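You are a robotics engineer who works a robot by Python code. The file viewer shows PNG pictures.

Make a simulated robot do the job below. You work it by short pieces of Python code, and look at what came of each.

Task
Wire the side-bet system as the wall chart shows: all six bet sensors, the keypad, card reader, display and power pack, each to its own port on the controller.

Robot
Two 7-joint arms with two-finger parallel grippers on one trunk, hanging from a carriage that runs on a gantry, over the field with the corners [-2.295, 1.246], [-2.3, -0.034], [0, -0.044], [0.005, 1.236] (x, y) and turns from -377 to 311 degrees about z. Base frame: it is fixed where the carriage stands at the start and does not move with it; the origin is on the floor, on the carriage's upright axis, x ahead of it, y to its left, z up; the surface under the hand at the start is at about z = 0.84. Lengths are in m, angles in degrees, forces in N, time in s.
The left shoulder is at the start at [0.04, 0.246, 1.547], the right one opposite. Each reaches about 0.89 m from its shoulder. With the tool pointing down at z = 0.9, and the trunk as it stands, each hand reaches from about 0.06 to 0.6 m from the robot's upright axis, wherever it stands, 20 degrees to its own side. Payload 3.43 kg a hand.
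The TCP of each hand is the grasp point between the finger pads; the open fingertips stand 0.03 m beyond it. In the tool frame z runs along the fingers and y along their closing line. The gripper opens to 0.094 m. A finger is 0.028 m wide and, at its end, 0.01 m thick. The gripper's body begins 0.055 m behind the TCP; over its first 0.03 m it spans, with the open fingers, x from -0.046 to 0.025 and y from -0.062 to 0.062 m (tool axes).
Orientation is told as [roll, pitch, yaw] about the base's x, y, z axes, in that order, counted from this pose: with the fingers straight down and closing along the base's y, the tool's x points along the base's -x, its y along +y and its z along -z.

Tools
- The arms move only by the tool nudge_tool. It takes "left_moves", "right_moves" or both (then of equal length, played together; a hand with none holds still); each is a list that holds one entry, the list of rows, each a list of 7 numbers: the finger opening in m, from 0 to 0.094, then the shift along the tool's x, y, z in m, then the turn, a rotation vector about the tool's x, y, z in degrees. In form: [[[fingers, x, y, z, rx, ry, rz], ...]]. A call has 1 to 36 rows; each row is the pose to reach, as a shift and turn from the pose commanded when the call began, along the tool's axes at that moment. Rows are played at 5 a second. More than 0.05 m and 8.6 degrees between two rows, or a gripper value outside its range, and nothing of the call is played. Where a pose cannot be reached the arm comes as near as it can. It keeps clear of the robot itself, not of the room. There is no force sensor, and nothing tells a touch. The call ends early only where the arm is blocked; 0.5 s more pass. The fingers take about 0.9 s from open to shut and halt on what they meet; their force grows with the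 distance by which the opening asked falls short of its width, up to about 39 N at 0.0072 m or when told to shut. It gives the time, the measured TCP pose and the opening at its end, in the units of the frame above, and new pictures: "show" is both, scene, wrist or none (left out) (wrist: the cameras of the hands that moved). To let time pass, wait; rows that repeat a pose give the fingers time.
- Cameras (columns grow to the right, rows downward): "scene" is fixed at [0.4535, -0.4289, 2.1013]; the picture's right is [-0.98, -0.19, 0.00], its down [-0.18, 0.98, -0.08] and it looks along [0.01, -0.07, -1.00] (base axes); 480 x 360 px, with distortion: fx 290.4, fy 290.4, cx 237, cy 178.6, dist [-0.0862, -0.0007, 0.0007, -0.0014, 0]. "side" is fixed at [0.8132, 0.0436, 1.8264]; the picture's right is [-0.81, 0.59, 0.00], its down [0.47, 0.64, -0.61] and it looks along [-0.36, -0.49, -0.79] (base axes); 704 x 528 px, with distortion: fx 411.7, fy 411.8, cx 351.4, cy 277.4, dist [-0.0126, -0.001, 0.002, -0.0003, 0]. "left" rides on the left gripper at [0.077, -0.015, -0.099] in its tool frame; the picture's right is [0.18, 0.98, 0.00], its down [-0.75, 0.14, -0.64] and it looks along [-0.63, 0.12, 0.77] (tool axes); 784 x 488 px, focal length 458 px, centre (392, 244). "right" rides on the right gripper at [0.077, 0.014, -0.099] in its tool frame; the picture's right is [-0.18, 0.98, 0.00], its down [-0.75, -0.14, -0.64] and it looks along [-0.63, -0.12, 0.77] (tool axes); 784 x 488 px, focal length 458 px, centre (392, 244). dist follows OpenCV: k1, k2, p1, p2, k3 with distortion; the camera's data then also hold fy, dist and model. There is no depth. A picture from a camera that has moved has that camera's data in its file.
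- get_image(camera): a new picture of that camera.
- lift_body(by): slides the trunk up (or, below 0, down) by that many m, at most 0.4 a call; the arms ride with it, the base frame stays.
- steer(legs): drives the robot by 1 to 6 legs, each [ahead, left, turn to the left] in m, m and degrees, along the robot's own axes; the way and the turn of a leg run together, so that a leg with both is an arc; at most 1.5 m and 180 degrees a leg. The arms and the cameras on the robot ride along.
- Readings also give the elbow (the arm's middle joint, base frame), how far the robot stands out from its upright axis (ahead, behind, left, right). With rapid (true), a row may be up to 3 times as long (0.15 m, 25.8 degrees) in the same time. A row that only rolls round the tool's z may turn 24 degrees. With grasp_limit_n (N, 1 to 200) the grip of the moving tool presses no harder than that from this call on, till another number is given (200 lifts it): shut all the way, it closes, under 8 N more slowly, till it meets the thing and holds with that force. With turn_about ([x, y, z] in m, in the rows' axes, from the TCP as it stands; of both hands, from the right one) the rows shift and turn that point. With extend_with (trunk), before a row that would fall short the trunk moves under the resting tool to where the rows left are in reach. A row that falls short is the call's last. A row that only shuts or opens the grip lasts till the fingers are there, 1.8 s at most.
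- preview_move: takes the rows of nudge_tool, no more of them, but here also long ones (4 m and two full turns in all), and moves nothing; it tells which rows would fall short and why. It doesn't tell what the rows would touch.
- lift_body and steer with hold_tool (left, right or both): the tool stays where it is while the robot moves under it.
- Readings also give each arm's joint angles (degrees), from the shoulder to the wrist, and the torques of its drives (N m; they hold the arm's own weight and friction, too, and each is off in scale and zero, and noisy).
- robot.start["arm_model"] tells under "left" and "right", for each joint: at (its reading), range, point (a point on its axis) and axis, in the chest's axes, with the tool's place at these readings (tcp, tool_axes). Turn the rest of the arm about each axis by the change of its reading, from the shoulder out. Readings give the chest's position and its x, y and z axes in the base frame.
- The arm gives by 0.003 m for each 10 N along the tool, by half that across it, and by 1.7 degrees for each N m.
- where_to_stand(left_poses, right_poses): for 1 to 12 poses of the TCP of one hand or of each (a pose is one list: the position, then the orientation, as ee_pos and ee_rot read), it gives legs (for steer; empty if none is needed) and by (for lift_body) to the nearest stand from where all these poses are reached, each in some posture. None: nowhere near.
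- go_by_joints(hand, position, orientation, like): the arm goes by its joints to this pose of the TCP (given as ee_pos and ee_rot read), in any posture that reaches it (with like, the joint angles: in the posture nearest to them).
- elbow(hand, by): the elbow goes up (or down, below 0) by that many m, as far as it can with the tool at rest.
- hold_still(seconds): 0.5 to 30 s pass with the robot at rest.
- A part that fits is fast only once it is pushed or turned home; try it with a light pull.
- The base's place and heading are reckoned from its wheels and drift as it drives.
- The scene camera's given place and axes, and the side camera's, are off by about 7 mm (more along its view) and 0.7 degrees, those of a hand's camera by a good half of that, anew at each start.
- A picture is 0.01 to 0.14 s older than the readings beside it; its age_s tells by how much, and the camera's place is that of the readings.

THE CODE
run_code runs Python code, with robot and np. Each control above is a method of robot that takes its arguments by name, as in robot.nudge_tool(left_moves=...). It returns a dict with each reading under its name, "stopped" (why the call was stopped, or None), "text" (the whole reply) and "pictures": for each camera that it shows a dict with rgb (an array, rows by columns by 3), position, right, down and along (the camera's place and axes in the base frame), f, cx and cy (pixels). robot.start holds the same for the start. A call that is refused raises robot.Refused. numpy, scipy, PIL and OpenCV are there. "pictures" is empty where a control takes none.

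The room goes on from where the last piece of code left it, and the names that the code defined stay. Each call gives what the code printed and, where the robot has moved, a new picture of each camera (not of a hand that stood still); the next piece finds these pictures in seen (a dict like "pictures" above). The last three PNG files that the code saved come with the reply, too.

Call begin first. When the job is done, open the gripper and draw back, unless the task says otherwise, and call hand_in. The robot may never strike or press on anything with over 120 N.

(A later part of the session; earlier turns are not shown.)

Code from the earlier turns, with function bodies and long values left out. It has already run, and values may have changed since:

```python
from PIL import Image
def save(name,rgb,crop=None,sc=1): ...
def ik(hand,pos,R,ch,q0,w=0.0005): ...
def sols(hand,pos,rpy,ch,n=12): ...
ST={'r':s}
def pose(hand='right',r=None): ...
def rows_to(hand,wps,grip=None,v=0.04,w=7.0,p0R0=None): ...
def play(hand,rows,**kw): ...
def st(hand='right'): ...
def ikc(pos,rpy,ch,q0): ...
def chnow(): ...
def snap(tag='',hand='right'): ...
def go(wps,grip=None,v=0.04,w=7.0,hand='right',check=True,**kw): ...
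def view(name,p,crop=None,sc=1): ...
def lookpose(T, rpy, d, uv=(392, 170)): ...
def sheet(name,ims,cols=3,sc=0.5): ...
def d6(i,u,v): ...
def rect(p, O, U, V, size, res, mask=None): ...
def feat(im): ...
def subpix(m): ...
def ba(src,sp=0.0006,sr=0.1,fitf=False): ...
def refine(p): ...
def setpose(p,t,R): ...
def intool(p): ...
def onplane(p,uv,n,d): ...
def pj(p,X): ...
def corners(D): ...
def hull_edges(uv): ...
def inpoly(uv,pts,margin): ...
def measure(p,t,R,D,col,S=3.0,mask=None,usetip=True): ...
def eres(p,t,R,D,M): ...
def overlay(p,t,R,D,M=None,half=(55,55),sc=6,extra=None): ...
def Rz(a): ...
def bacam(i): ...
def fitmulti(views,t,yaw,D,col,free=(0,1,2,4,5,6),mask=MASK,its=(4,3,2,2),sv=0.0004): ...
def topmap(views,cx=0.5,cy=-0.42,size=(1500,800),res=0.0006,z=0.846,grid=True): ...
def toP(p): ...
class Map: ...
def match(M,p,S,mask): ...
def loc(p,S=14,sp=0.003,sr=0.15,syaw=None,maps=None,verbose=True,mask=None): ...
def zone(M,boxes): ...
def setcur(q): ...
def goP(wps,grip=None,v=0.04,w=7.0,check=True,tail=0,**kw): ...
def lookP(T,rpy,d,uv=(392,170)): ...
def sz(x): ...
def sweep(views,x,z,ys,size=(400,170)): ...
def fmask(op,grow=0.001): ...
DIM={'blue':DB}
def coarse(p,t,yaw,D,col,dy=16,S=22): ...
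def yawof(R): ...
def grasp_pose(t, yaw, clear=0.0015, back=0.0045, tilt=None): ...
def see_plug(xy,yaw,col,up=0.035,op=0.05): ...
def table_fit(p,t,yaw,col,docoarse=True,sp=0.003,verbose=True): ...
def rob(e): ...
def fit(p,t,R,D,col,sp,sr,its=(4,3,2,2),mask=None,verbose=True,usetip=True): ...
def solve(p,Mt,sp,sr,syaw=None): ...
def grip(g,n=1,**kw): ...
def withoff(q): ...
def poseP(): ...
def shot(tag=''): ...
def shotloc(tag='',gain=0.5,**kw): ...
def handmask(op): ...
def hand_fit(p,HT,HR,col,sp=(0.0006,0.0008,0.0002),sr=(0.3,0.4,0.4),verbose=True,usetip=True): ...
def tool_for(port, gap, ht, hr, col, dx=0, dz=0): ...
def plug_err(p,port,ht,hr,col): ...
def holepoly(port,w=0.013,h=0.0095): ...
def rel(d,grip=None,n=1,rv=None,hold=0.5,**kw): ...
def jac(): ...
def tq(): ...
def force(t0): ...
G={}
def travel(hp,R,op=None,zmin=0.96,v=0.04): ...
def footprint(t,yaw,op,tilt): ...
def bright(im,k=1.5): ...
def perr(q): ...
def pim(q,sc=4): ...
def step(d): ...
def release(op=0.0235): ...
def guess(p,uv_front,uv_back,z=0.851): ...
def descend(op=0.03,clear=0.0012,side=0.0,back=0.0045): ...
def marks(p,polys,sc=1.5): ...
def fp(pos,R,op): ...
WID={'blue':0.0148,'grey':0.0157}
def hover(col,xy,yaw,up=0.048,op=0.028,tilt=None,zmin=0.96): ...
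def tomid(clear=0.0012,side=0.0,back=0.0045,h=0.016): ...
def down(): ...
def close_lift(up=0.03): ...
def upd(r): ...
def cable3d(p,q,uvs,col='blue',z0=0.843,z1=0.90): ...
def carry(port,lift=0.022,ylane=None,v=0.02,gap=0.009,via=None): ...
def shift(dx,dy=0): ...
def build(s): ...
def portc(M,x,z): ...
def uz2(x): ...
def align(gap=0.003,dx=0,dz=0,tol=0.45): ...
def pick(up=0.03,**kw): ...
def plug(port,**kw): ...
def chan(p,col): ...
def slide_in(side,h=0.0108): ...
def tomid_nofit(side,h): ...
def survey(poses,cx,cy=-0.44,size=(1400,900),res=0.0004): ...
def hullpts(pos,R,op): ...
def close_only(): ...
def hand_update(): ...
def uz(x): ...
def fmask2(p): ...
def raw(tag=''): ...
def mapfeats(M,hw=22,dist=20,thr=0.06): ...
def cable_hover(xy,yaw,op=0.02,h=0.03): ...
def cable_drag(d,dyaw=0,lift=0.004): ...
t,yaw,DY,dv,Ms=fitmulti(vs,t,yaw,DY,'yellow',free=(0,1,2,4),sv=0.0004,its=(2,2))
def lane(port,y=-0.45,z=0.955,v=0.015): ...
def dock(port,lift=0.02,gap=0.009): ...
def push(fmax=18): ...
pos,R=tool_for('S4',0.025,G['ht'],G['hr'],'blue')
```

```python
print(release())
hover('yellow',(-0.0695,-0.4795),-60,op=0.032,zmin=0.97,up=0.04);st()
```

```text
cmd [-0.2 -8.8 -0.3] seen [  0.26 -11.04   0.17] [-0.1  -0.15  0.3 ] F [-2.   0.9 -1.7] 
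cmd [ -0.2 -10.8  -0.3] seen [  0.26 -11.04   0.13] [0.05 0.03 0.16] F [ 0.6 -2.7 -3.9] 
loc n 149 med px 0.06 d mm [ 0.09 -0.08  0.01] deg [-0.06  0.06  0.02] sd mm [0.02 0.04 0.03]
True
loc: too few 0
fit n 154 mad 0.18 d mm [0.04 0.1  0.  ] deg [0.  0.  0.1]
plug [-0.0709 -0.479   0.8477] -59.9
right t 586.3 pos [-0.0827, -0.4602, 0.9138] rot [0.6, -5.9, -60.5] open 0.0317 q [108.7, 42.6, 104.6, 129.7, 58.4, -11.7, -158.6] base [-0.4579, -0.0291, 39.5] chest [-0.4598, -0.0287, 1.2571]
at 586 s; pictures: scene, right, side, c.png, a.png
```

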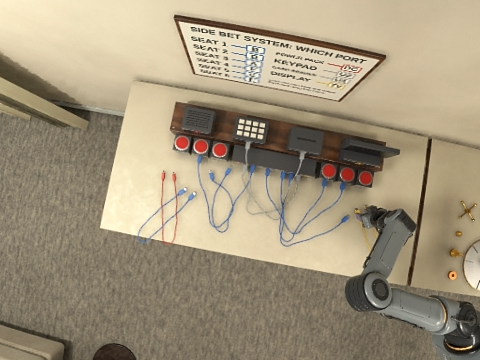

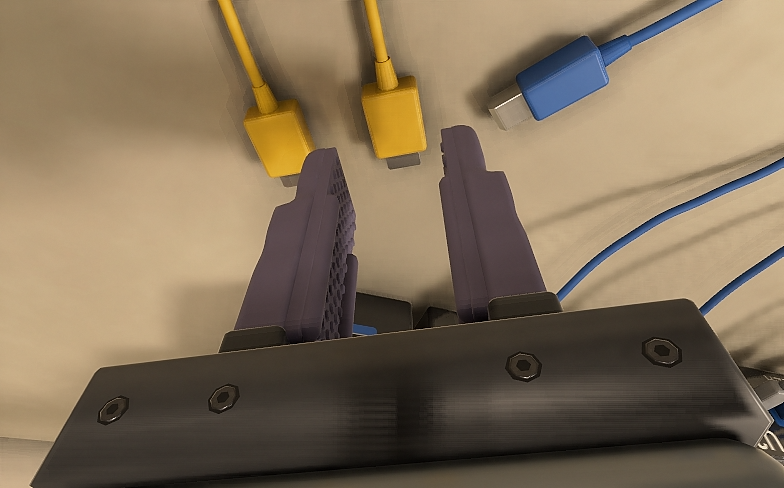

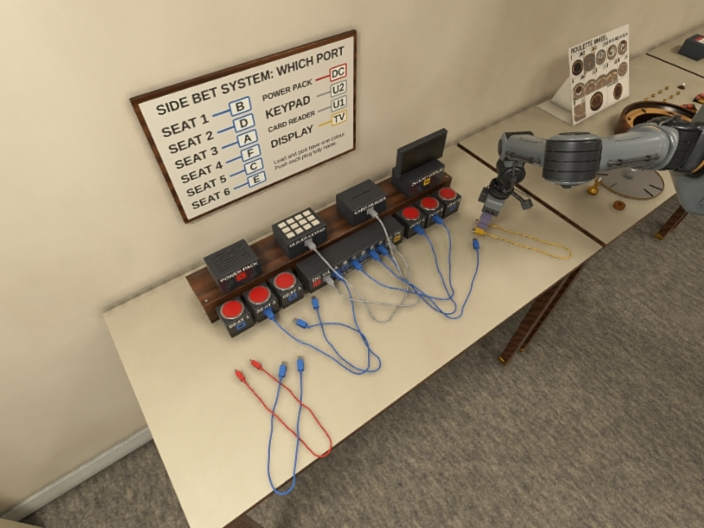

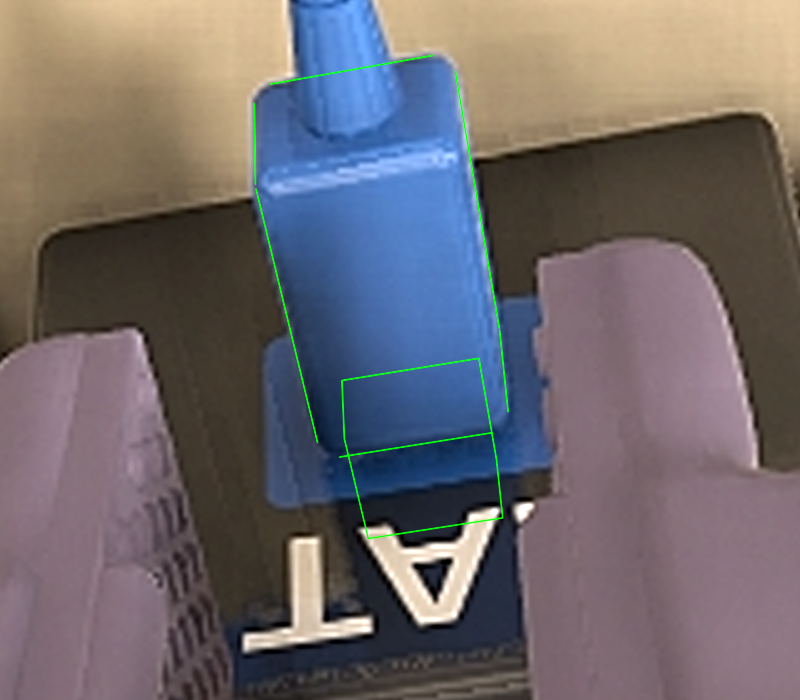

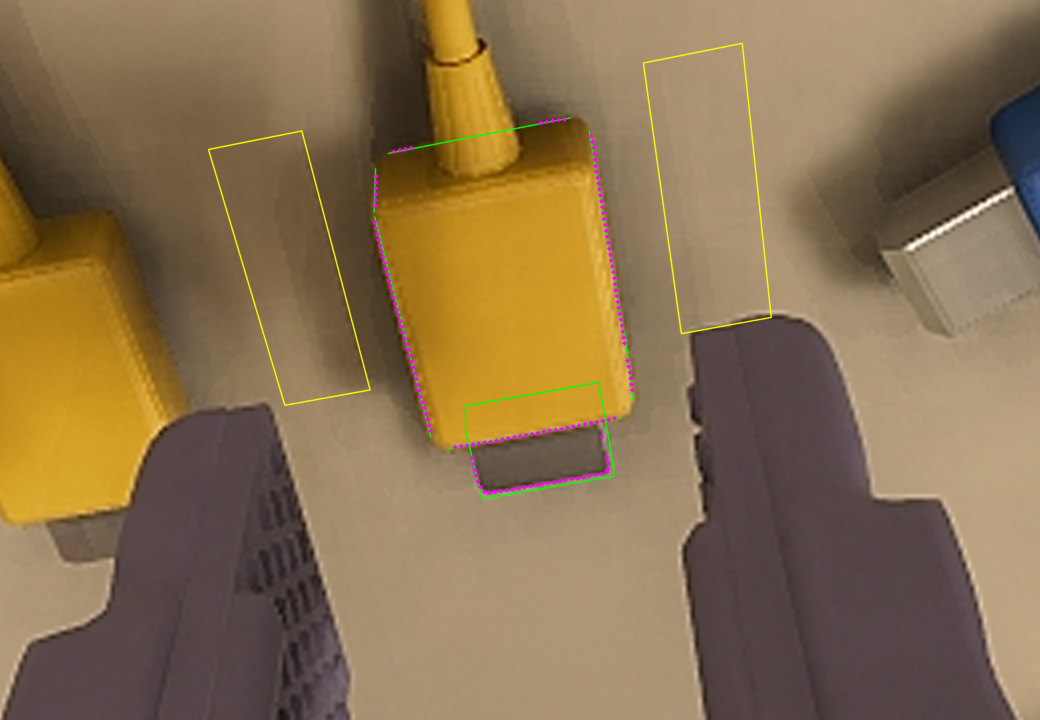

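```python
tomid();down()
p=G['pd'];t,R,M=fit(p,p['tcp']+p['R']@G['ht'],p['R']@G['hr'],DY,'yellow',[0.003,0.003,0.003],[0.1,0.1,5],usetip=False)
close_only();WID['yellow']=ST['r']['right_opening'];rel([0,0.0,0.03],n=3);hand_update();q=lane('TV',y=-0.46,z=0.945)
```

```text
fit n 160 mad 0.24 d mm [-0.75  0.42 -0.  ] deg [-0.   0.   0.1]
plug moved [-0.   0.9 -0. ] 0.1
fit n 150 mad 0.17 d mm [-0.41  0.44 -0.  ] deg [-0.   0.  -0.1]
correcting [1.3 0.9 0.1]
fit n 151 mad 0.14 d mm [-0.04  0.06 -0.  ] deg [-0.   0.   0.1]
down: off by mm [-0.58  0.34  0.55] plug moved [0.2 0.6 0. ] -0.0 False
fit n 134 mad 0.09 d mm [ 0.62 -0.   -0.69] deg [-0.   0.   0.2]
opening 0.0195
loc: too few 0
fit n 87 mad 0.13 d mm [ 0.06  0.3  -0.07] deg [-0.   0.1 -0. ]
in hand [-0.0186 -0.0003  0.0271] pitch 6.29
loc n 109 med px 0.09 d mm [-0.17 -1.01  0.88] deg [ 0.15 -0.05  0.04] sd mm [0.07 0.07 0.12]
at 600 s; pictures: scene, right, side, a.png
```

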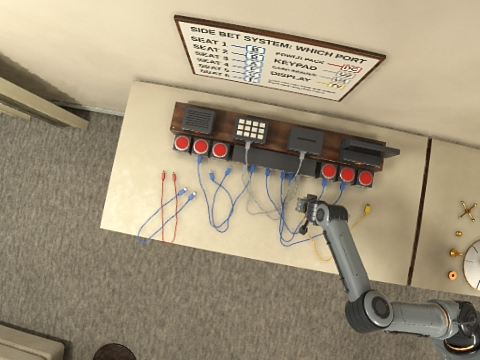

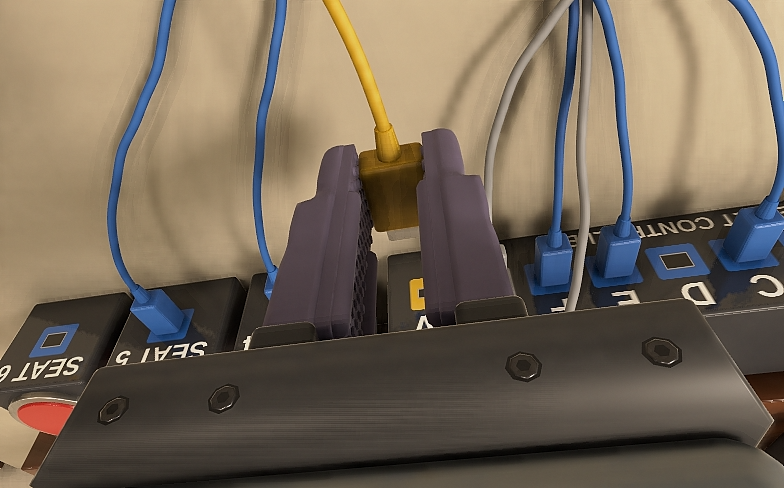

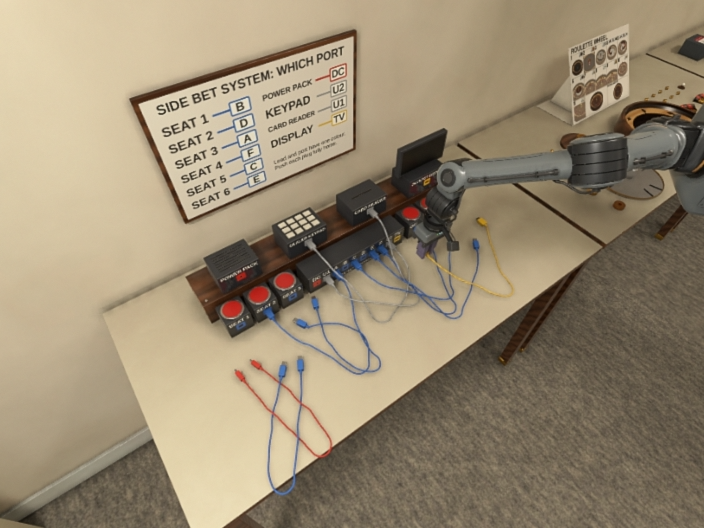

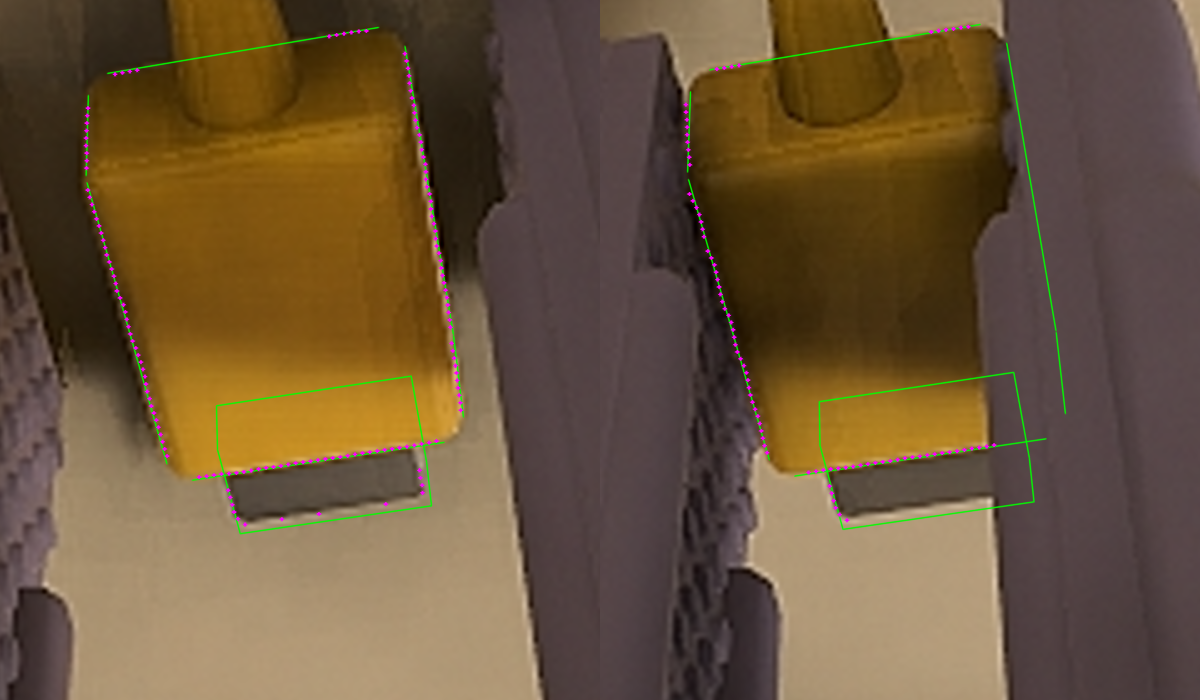

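```python
DIM['yellow'][4]=0.0080;G['ht']=G['ht']+G['hr']@np.array([0.0003,0,-0.00035])
ok=dock('TV',lift=0.022,gap=0.012)
```

```text
over [-0.7 17.9 23.6] True
loc n 74 med px 0.09 d mm [-0.08 -0.21 -0.56] deg [ 0.02 -0.02 -0.06] sd mm [0.03 0.02 0.05]
align [ 0.41 13.53 -0.64] [-0.12 -0.23 -0.1 ] True
align [ 0.93  3.13 -0.4 ] [ 0.2   0.34 -0.06] True
align [0.98 3.15 0.56] [ 0.19  0.33 -0.05] True
align [-0.48  1.82 -0.59] [ 0.17  0.32 -0.05] True
fit n 53 mad 0.14 d mm [-0.12 -0.18 -0.02] deg [-0.1  0.  -0.1]
cmd [-0.1 -1.2 -0.2] seen [-0.77  0.26 -0.15] [ 0.33  0.31 -0.03] F [-0.2 -2.   0.1] 
cmd [-0.1 -4.2 -0.2] seen [-0.17 -1.42 -0.18] [0.16 0.09 0.1 ] F [-0.4 -4.1 -1. ] 
cmd [-0.1 -7.2 -0.2] seen [ 0.3  -3.22 -0.19] [0.33 0.19 0.05] F [ 1.4 -7.5 -3. ] 
cmd [ -0.1 -10.2  -0.2] seen [ 0.47 -3.94 -0.21] [0.6  0.12 0.13] F [ 1.  -9.3 -3.4] 
cmd [ -0.1 -13.2  -0.2] seen [ 0.52 -6.82 -0.2 ] [ 0.73 -0.05  0.27] F [ 0.3 -7.4 -0.4] 
cmd [ -0.1 -16.2  -0.2] seen [ 0.55 -8.09 -0.28] [0.92 0.13 0.1 ] F [  3.4 -13.   -5.1] 
cmd [ -0.1 -19.2  -0.2] seen [ 0.56 -8.11 -0.3 ] [1.24 0.24 0.08] F [  4.3 -17.   -4.9] 
home: True
at 616 s; pictures: scene, right, left, side, b.png
```

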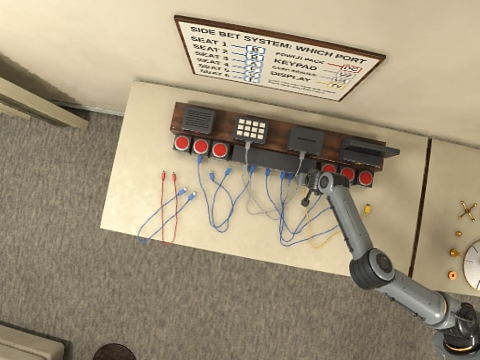

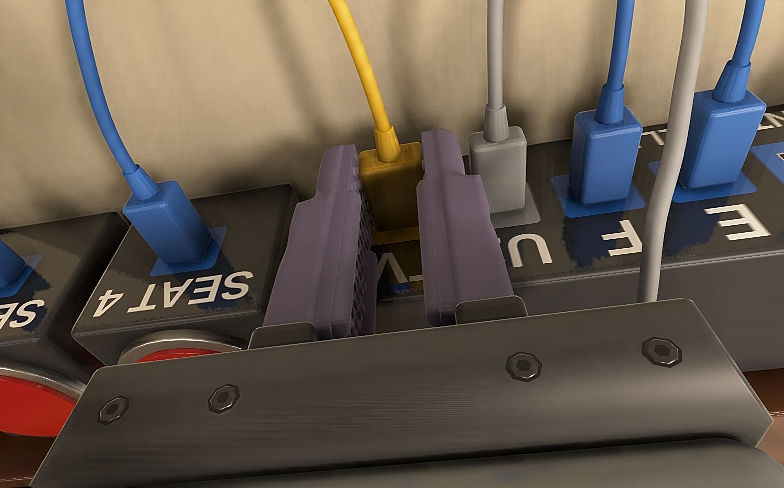

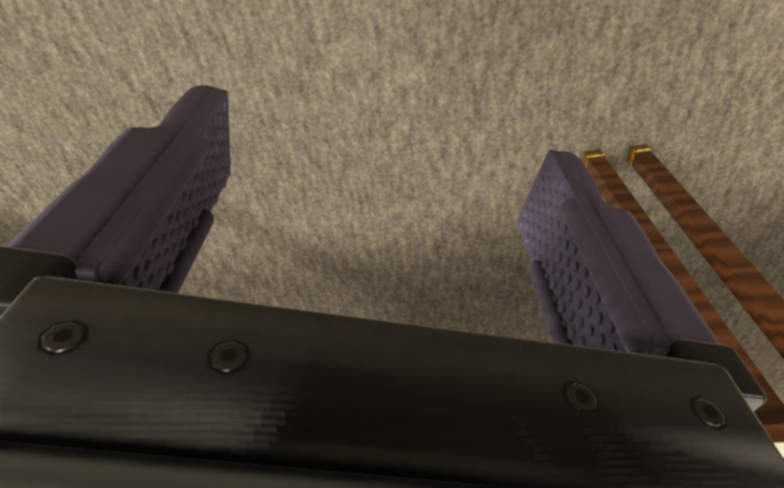

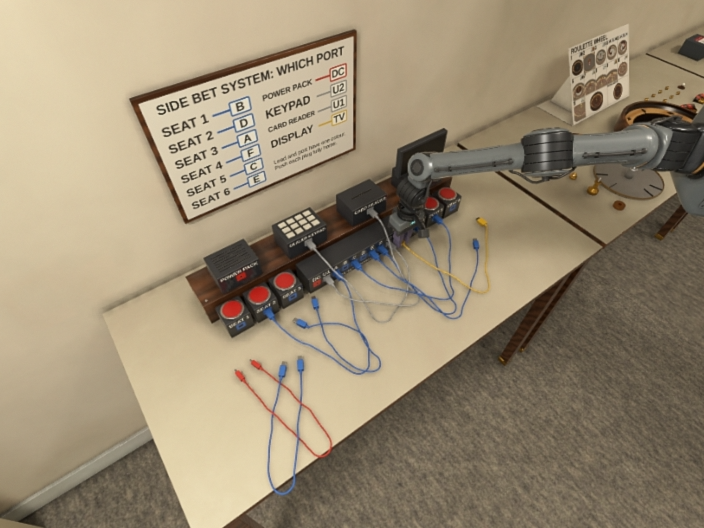

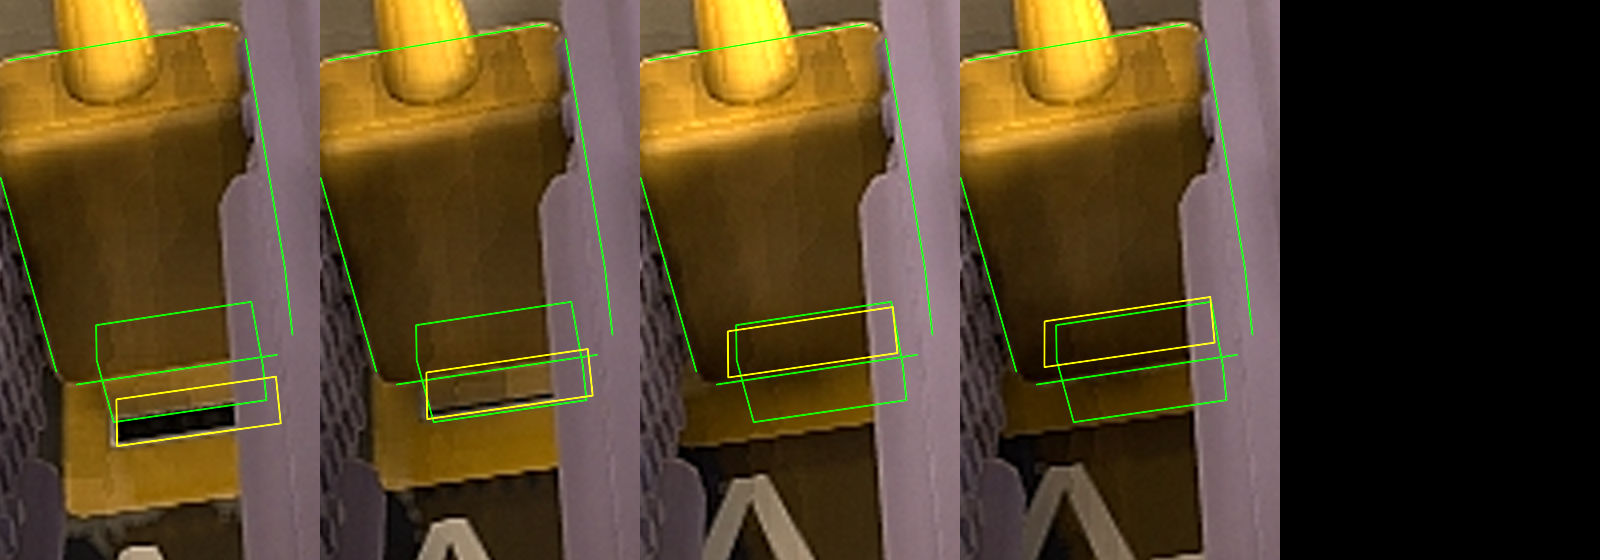

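```python
import inspect
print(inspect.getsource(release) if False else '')
try:
    release(op=0.0245)
except Exception as e:
    import traceback; traceback.print_exc()
st()
```

```text
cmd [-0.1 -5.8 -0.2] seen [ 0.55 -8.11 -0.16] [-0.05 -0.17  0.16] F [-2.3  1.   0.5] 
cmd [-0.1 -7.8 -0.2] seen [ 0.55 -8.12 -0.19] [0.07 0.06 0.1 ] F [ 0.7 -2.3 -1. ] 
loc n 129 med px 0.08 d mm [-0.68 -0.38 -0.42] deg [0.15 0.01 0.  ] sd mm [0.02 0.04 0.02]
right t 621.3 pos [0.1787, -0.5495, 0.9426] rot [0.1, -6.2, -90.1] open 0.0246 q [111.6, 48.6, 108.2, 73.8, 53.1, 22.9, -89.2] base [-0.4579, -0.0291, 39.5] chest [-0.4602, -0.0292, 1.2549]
at 621 s; pictures: scene, right, left, side, c.png
```

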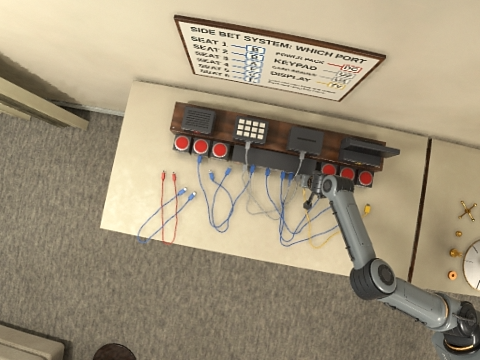

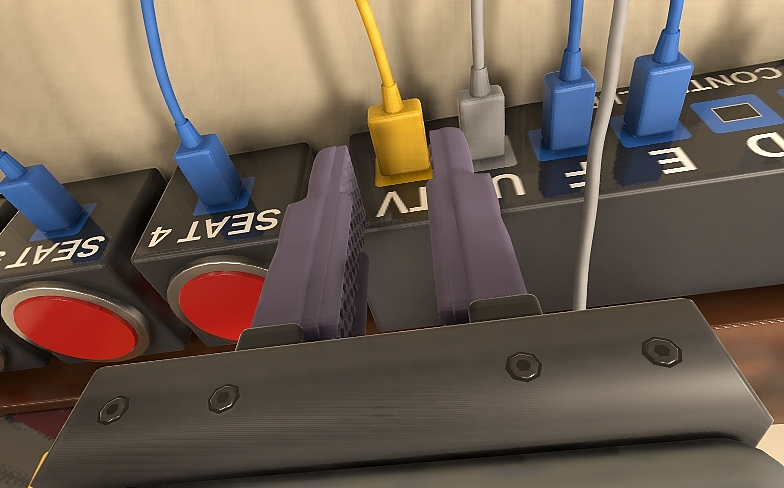

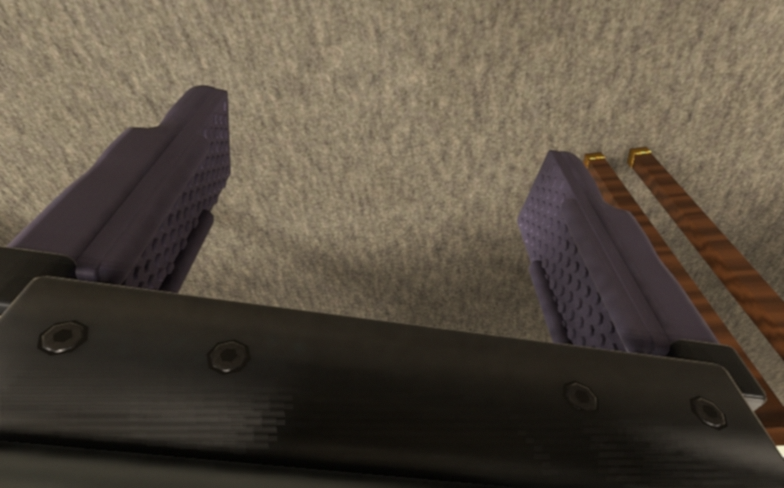

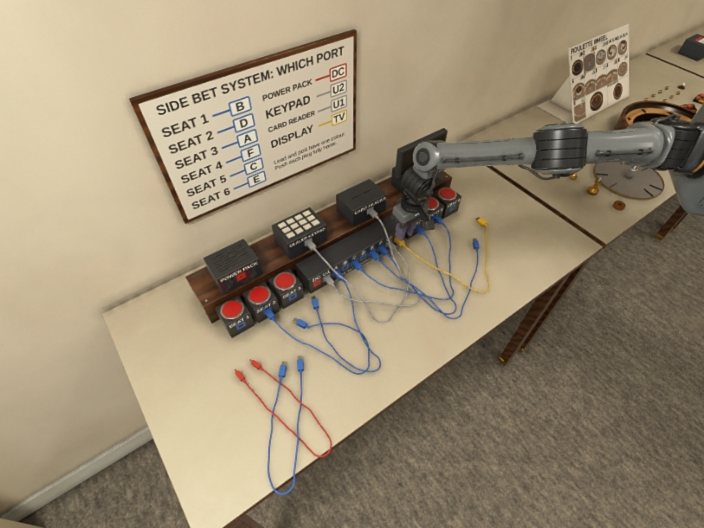

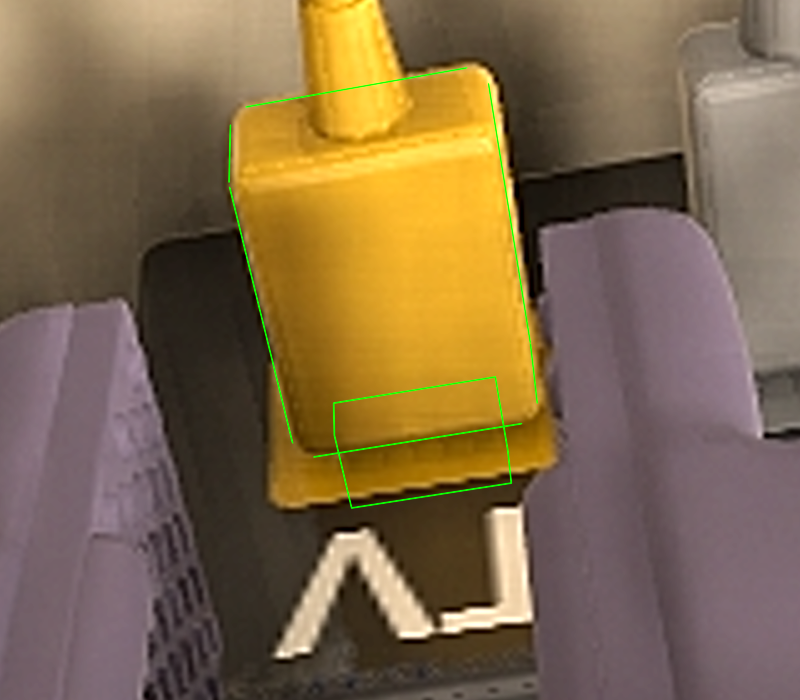

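```python
Vs=survey([([0.05,-0.44,1.07],[0,10,-90]),([-0.06,-0.42,1.07],[0,10,-90])],cx=0.04,cy=-0.42)
save('b.png',Vs[-1]['rgb'],sc=1.5)
st()
```

```text
right t 625.6 pos [-0.0626, -0.4186, 1.0694] rot [0.6, 10.0, -89.8] open 0.0938 q [129.2, 28.8, 74.9, 131.8, 70.9, 26.5, -127.5] base [-0.4579, -0.0291, 39.5] chest [-0.4602, -0.0286, 1.2565]
at 626 s; pictures: scene, right, side, a.png, b.png
```

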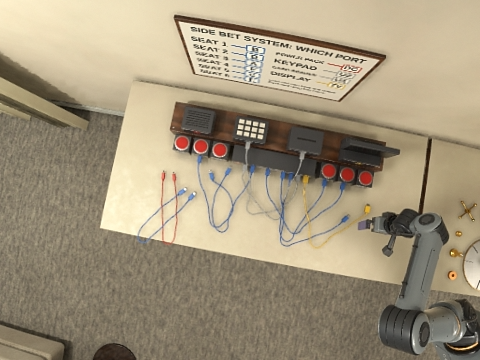

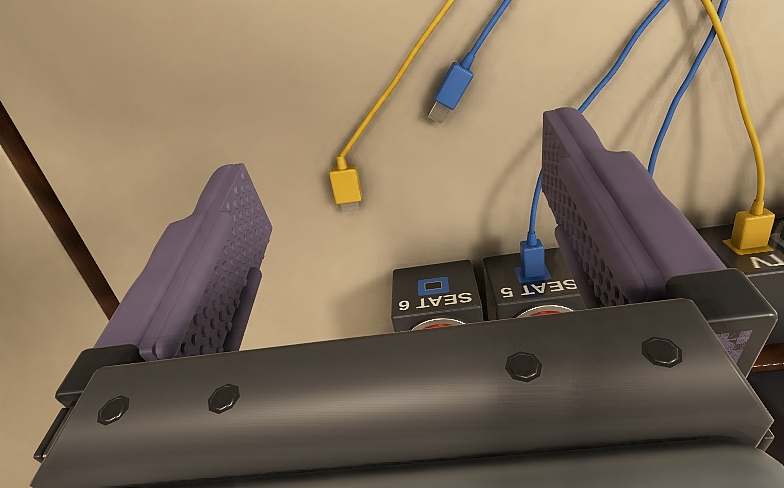

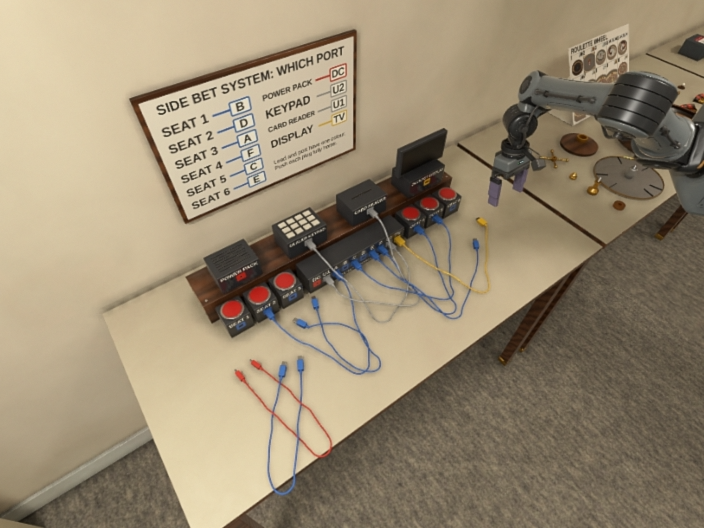

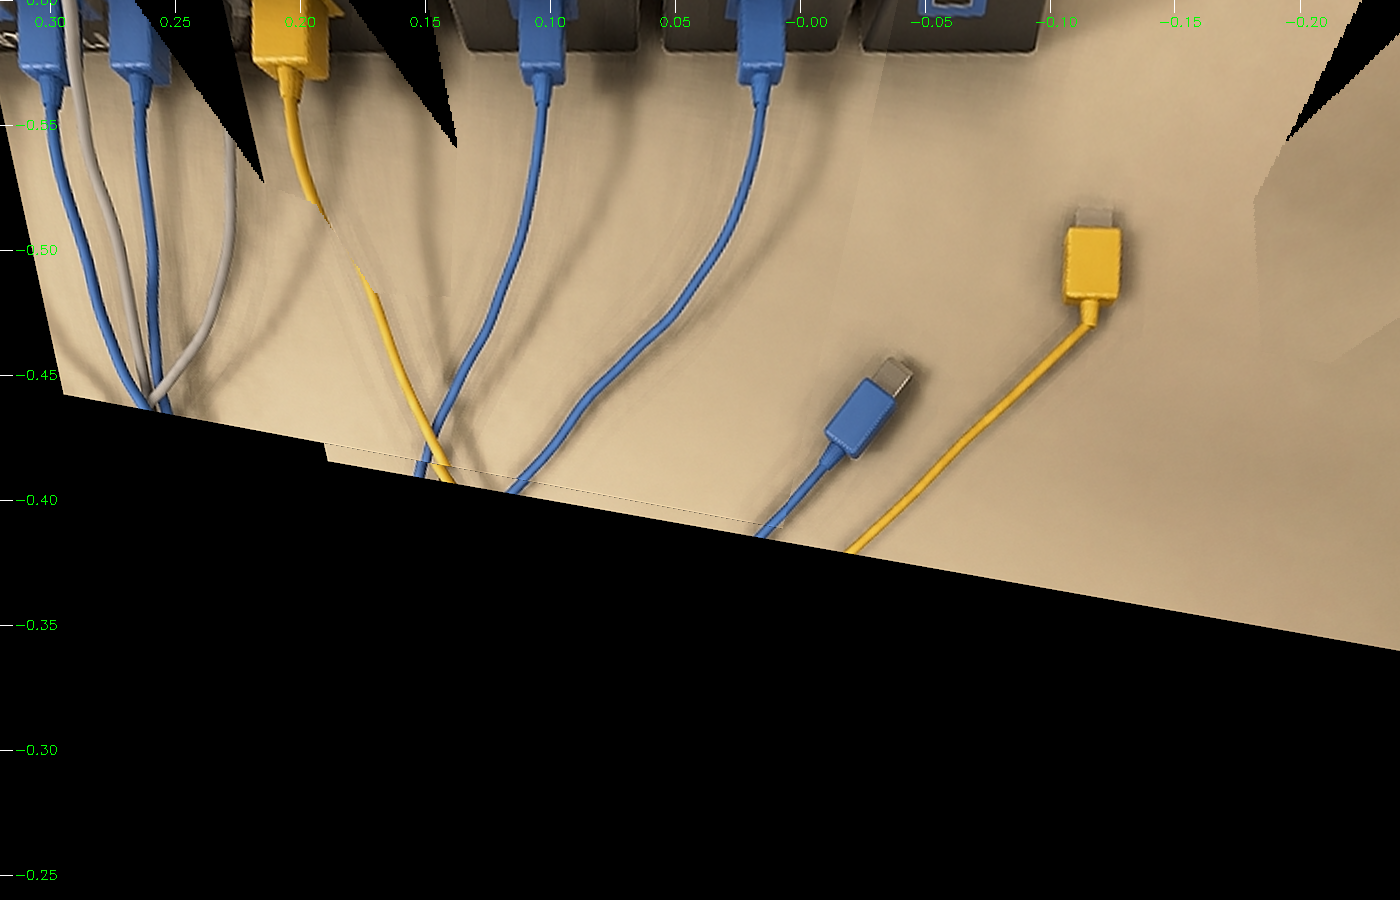

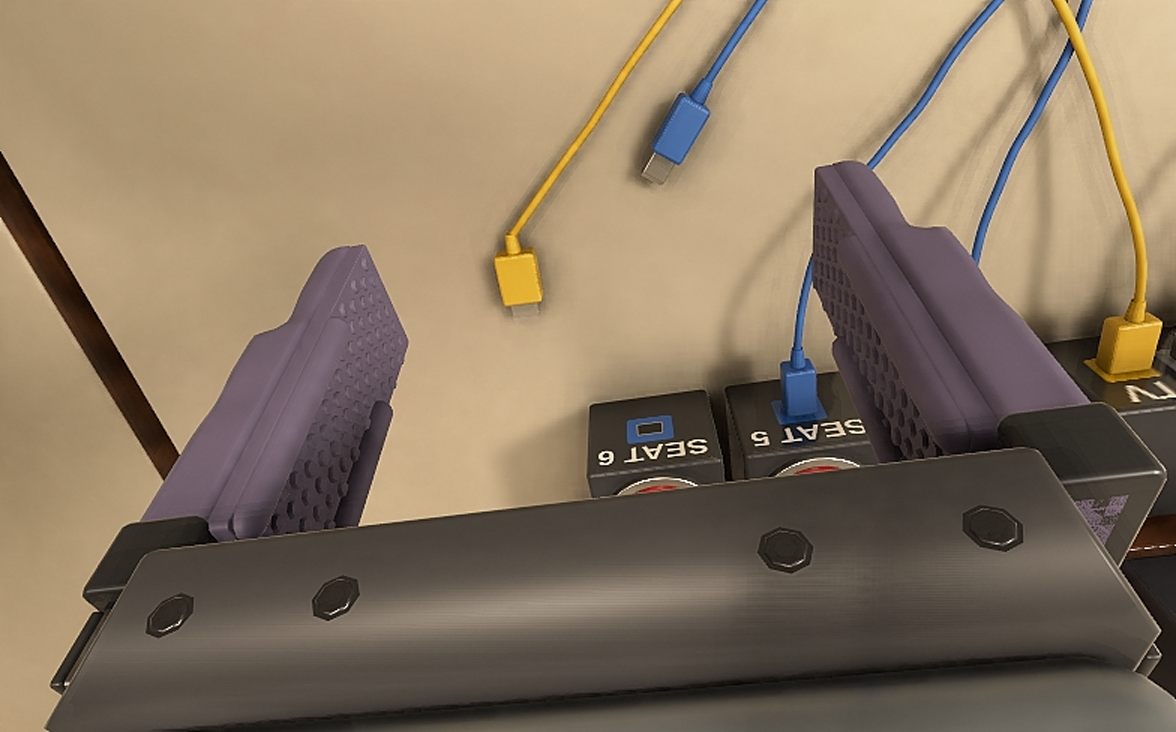

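```python
xy,yw=guess(Vs[-1],(445,107),(461,68));print(xy,yw)
hover('blue',xy,yw,op=0.028,zmin=1.0,up=0.04)
a0=np.array(Image.open('a.png'))
tomid()
Image.fromarray(a0).save('b.png');st()
```

```text
[-0.0318 -0.445 ] -119.68508812468792
loc n 4 med px 0.03 d mm [-0.26 -0.19 -0.21] deg [ 0.   -0.   -0.01] sd mm [0.32 1.19 0.6 ]
fit n 142 mad 0.11 d mm [0.76 0.19 0.  ] deg [-0.  -0.  -0.3]
plug [-0.033  -0.4423  0.849 ] -128.0
fit n 148 mad 0.25 d mm [-0.25 -0.33 -0.  ] deg [-0.  -0.  -0.2]
plug moved [-0.1  0.4 -0. ] -0.2
right t 631.3 pos [-0.0217, -0.4231, 0.8885] rot [0.5, -10.2, -128.1] open 0.0277 q [106.4, 28.9, 116.2, 123.1, 43.9, -2.1, -68.7] base [-0.4579, -0.0291, 39.5] chest [-0.4585, -0.0282, 1.2555]
at 631 s; pictures: scene, right, side, a.png, b.png
```

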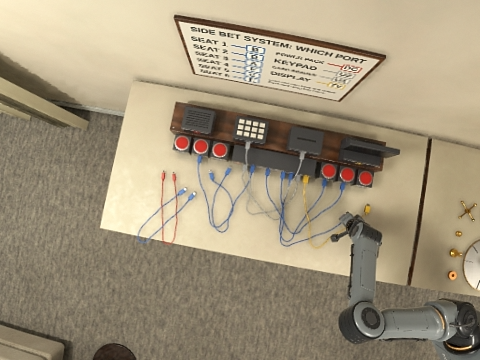

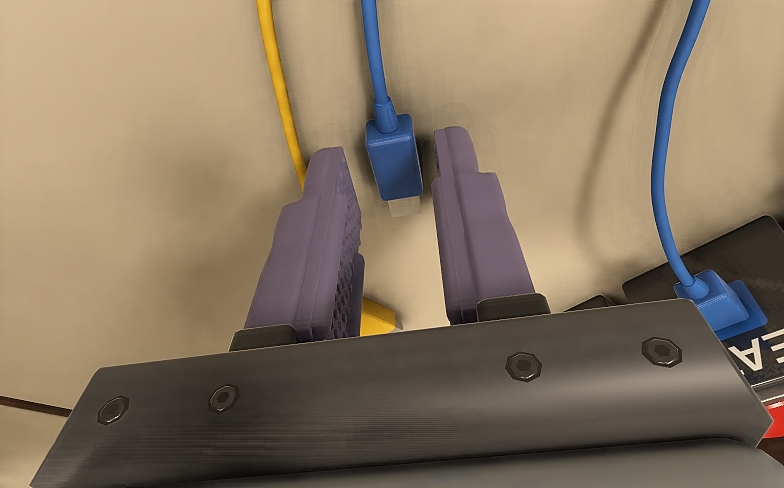

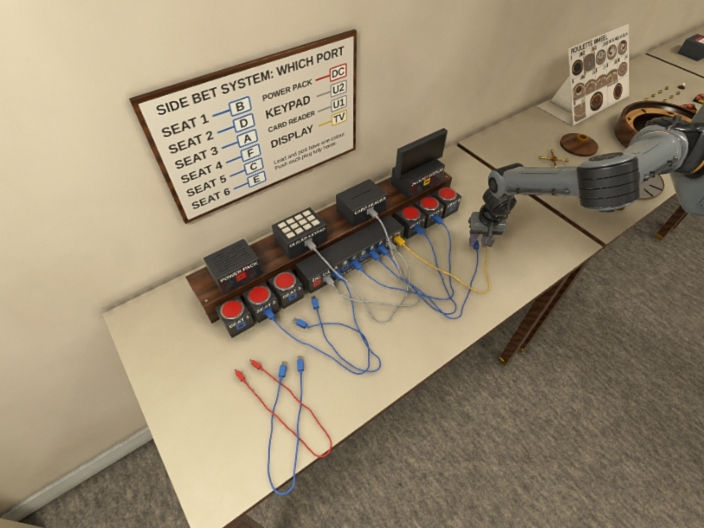

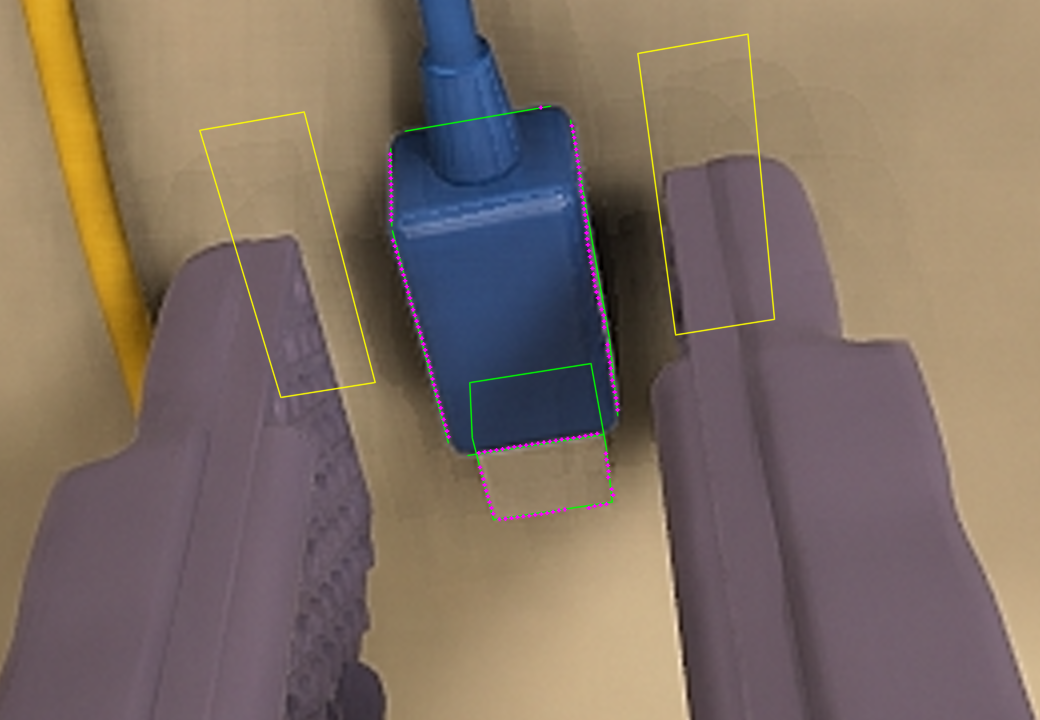

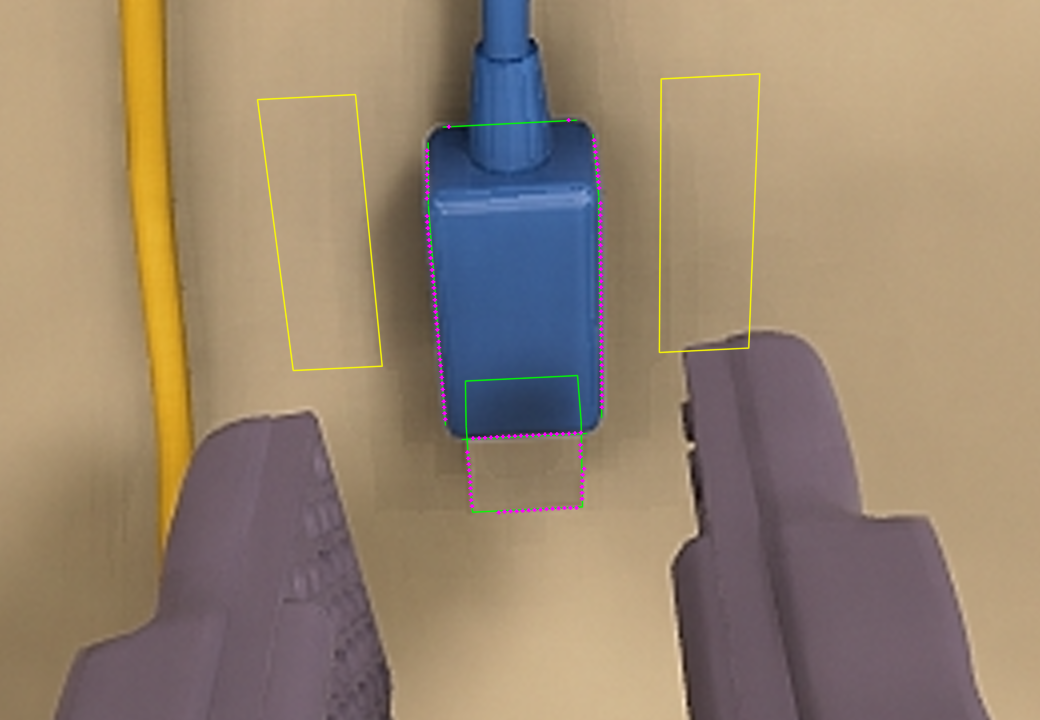

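```python
down();close_only();rel([0,0.003,0.03],n=3);hand_update()
pos,R=tool_for('S6',0.04,G['ht'],G['hr'],'blue');goP([(pos+[0,0,0.012],R)],v=0.012,w=5);upd(robot.hold_still(seconds=0.5));q=shotloc('pre');st()
```

```text
fit n 154 mad 0.20 d mm [-1.59 -0.   -0.  ] deg [-0.  -0.  -0.1]
correcting [1.8 1.5 1.4]
fit n 147 mad 0.25 d mm [-0.07 -0.46 -0.  ] deg [-0. -0.  0.]
down: off by mm [ 0.09 -0.06 -1.19] plug moved [ 0.7  1.6 -0. ] -0.1 False
opening 0.0145
loc n 8 med px 0.03 d mm [ 0.12 -0.55  0.9 ] deg [-0.02 -0.02 -0.01] sd mm [0.33 0.87 0.45]
fit n 71 mad 0.22 d mm [ 0.17  0.31 -0.04] deg [ 0.  -0.1 -0.1]
in hand [-0.0186 -0.0003  0.026 ] pitch 9.85
loc n 25 med px 0.03 d mm [-0.29 -0.23 -0.71] deg [ 0.01 -0.06 -0.07] sd mm [0.09 0.15 0.18]
right t 640.0 pos [-0.0635, -0.5023, 0.9113] rot [0.4, -9.7, -90.3] open 0.0145 q [103.2, 41.7, 106.1, 122.2, 55.6, -9.8, -120.6] base [-0.4579, -0.0291, 39.5] chest [-0.4597, -0.0283, 1.258]
at 640 s; pictures: scene, right, side, a.png
```

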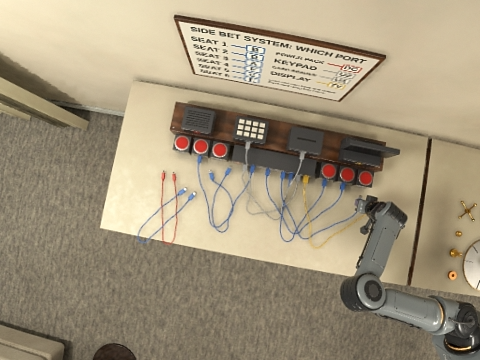

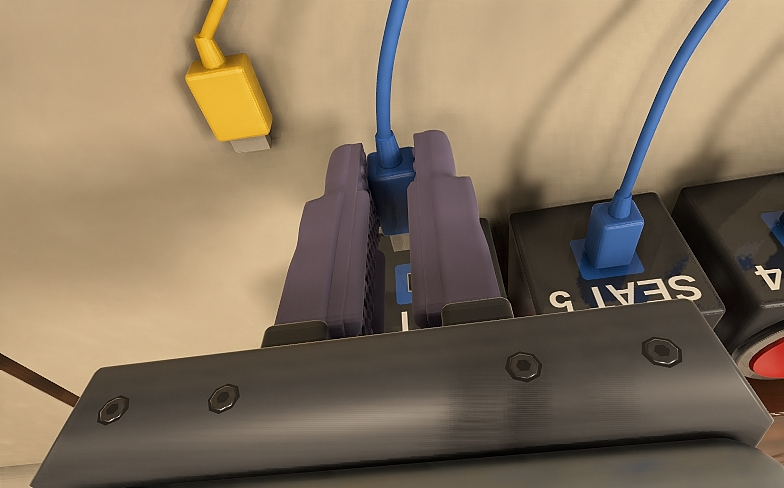

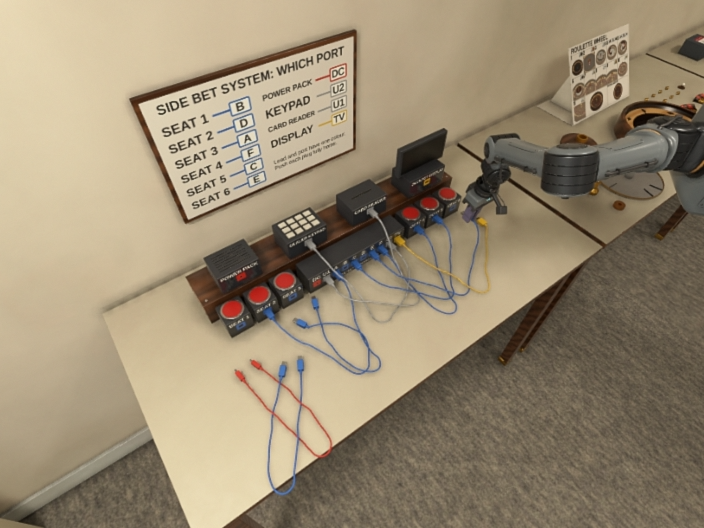

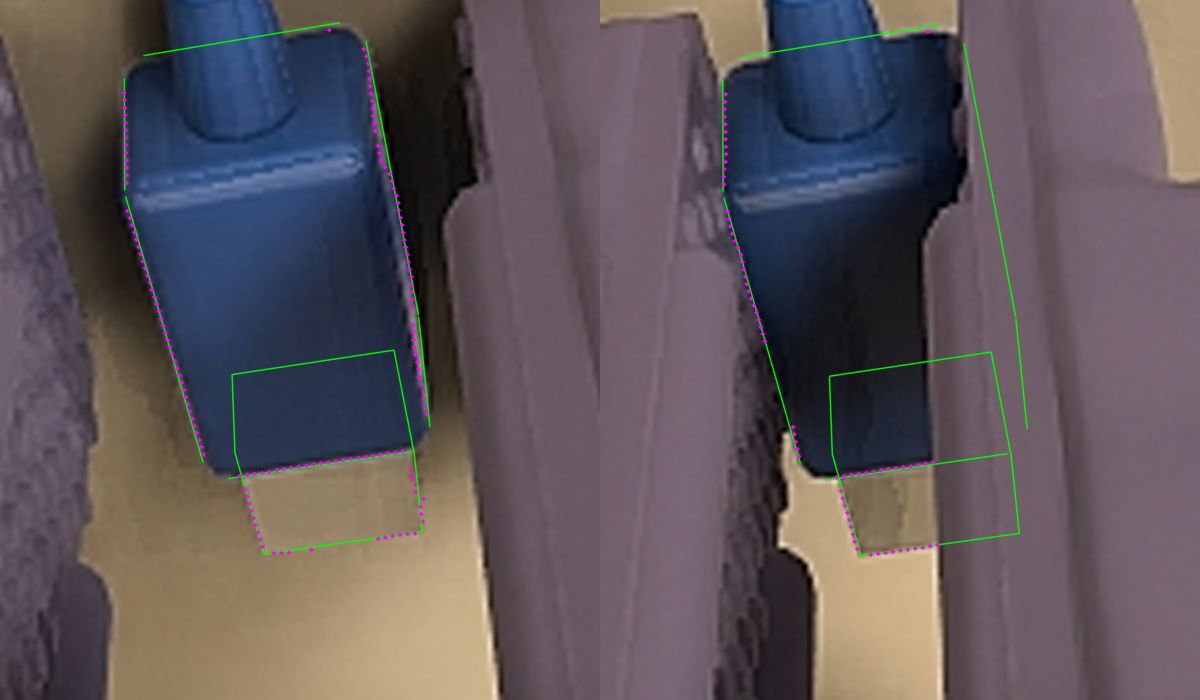

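```python
ok=dock('S6',lift=0.008)
if ok: release(op=0.0235)
st()
```

```text
over [-0.8 16.   8.5] True
loc n 37 med px 0.03 d mm [0.25 0.32 0.06] deg [-0.02 -0.05 -0.  ] sd mm [0.06 0.22 0.17]
align [0.23 9.01 0.3 ] [-0.03 -0.22  0.3 ] True
align [-0.29  4.32 -0.73] [ 0.06 -0.21  0.24] True
align [-0.81  2.85  0.66] [ 0.07 -0.26  0.27] True
align [-0.11  1.65  0.66] [-0.04 -0.24  0.3 ] True
fit n 31 mad 0.21 d mm [1.11 0.09 0.14] deg [ 0.  -0.1 -0.3]
cmd [-0.  -1.4  0.2] seen [ 0.49 -0.34  1.08] [-0.08 -0.24  0.23] F [ 0.2 -2.1 -3.7] 
cmd [-0.  -4.4  0.2] seen [ 0.35 -2.98  1.16] [-0.03 -0.29  0.27] F [-0.2 -2.5 -4.3] 
cmd [-0.  -7.4  0.2] seen [ 0.64 -4.06  1.21] [ 0.07 -0.16  0.11] F [ 1.6 -5.2 -5.9] 
cmd [ -0.  -10.4   0.2] seen [ 0.72 -5.45  1.1 ] [ 0.17 -0.23  0.13] F [ 1.9 -9.  -9.4] 
cmd [ -0.  -13.4   0.2] seen [ 0.67 -9.36  1.17] [-0.03 -0.18  0.06] F [  1.9  -7.7 -10.8] 
cmd [ -0.  -16.4   0.2] seen [ 0.69 -9.84  1.08] [ 0.29 -0.31  0.09] F [  1.4 -12.6 -12.8] 
cmd [ -0.  -19.4   0.2] seen [ 0.71 -9.95  0.86] [ 0.65 -0.21 -0.  ] F [  2.8 -17.4 -14.5] 
home: True
cmd [-0.  -7.6  0.2] seen [ 0.71 -9.88  0.96] [-0.48 -0.28  0.23] F [-0.1  1.8 -5. ] 
cmd [-0.  -9.6  0.2] seen [ 0.68 -9.81  1.02] [-0.5  -0.18  0.13] F [ 0.9  1.7 -4.4] 
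loc n 56 med px 0.04 d mm [1.02 0.26 0.72] deg [0.   0.06 0.  ] sd mm [0.06 0.1  0.09]
right t 659.9 pos [-0.0637, -0.5482, 0.9377] rot [0.2, -9.6, -90.0] open 0.0239 q [103.1, 46.2, 98.7, 116.5, 61.8, -5.2, -122.2] base [-0.4579, -0.0291, 39.5] chest [-0.4588, -0.0287, 1.2577]
at 660 s; pictures: scene, right, side, b.png, c.png
```

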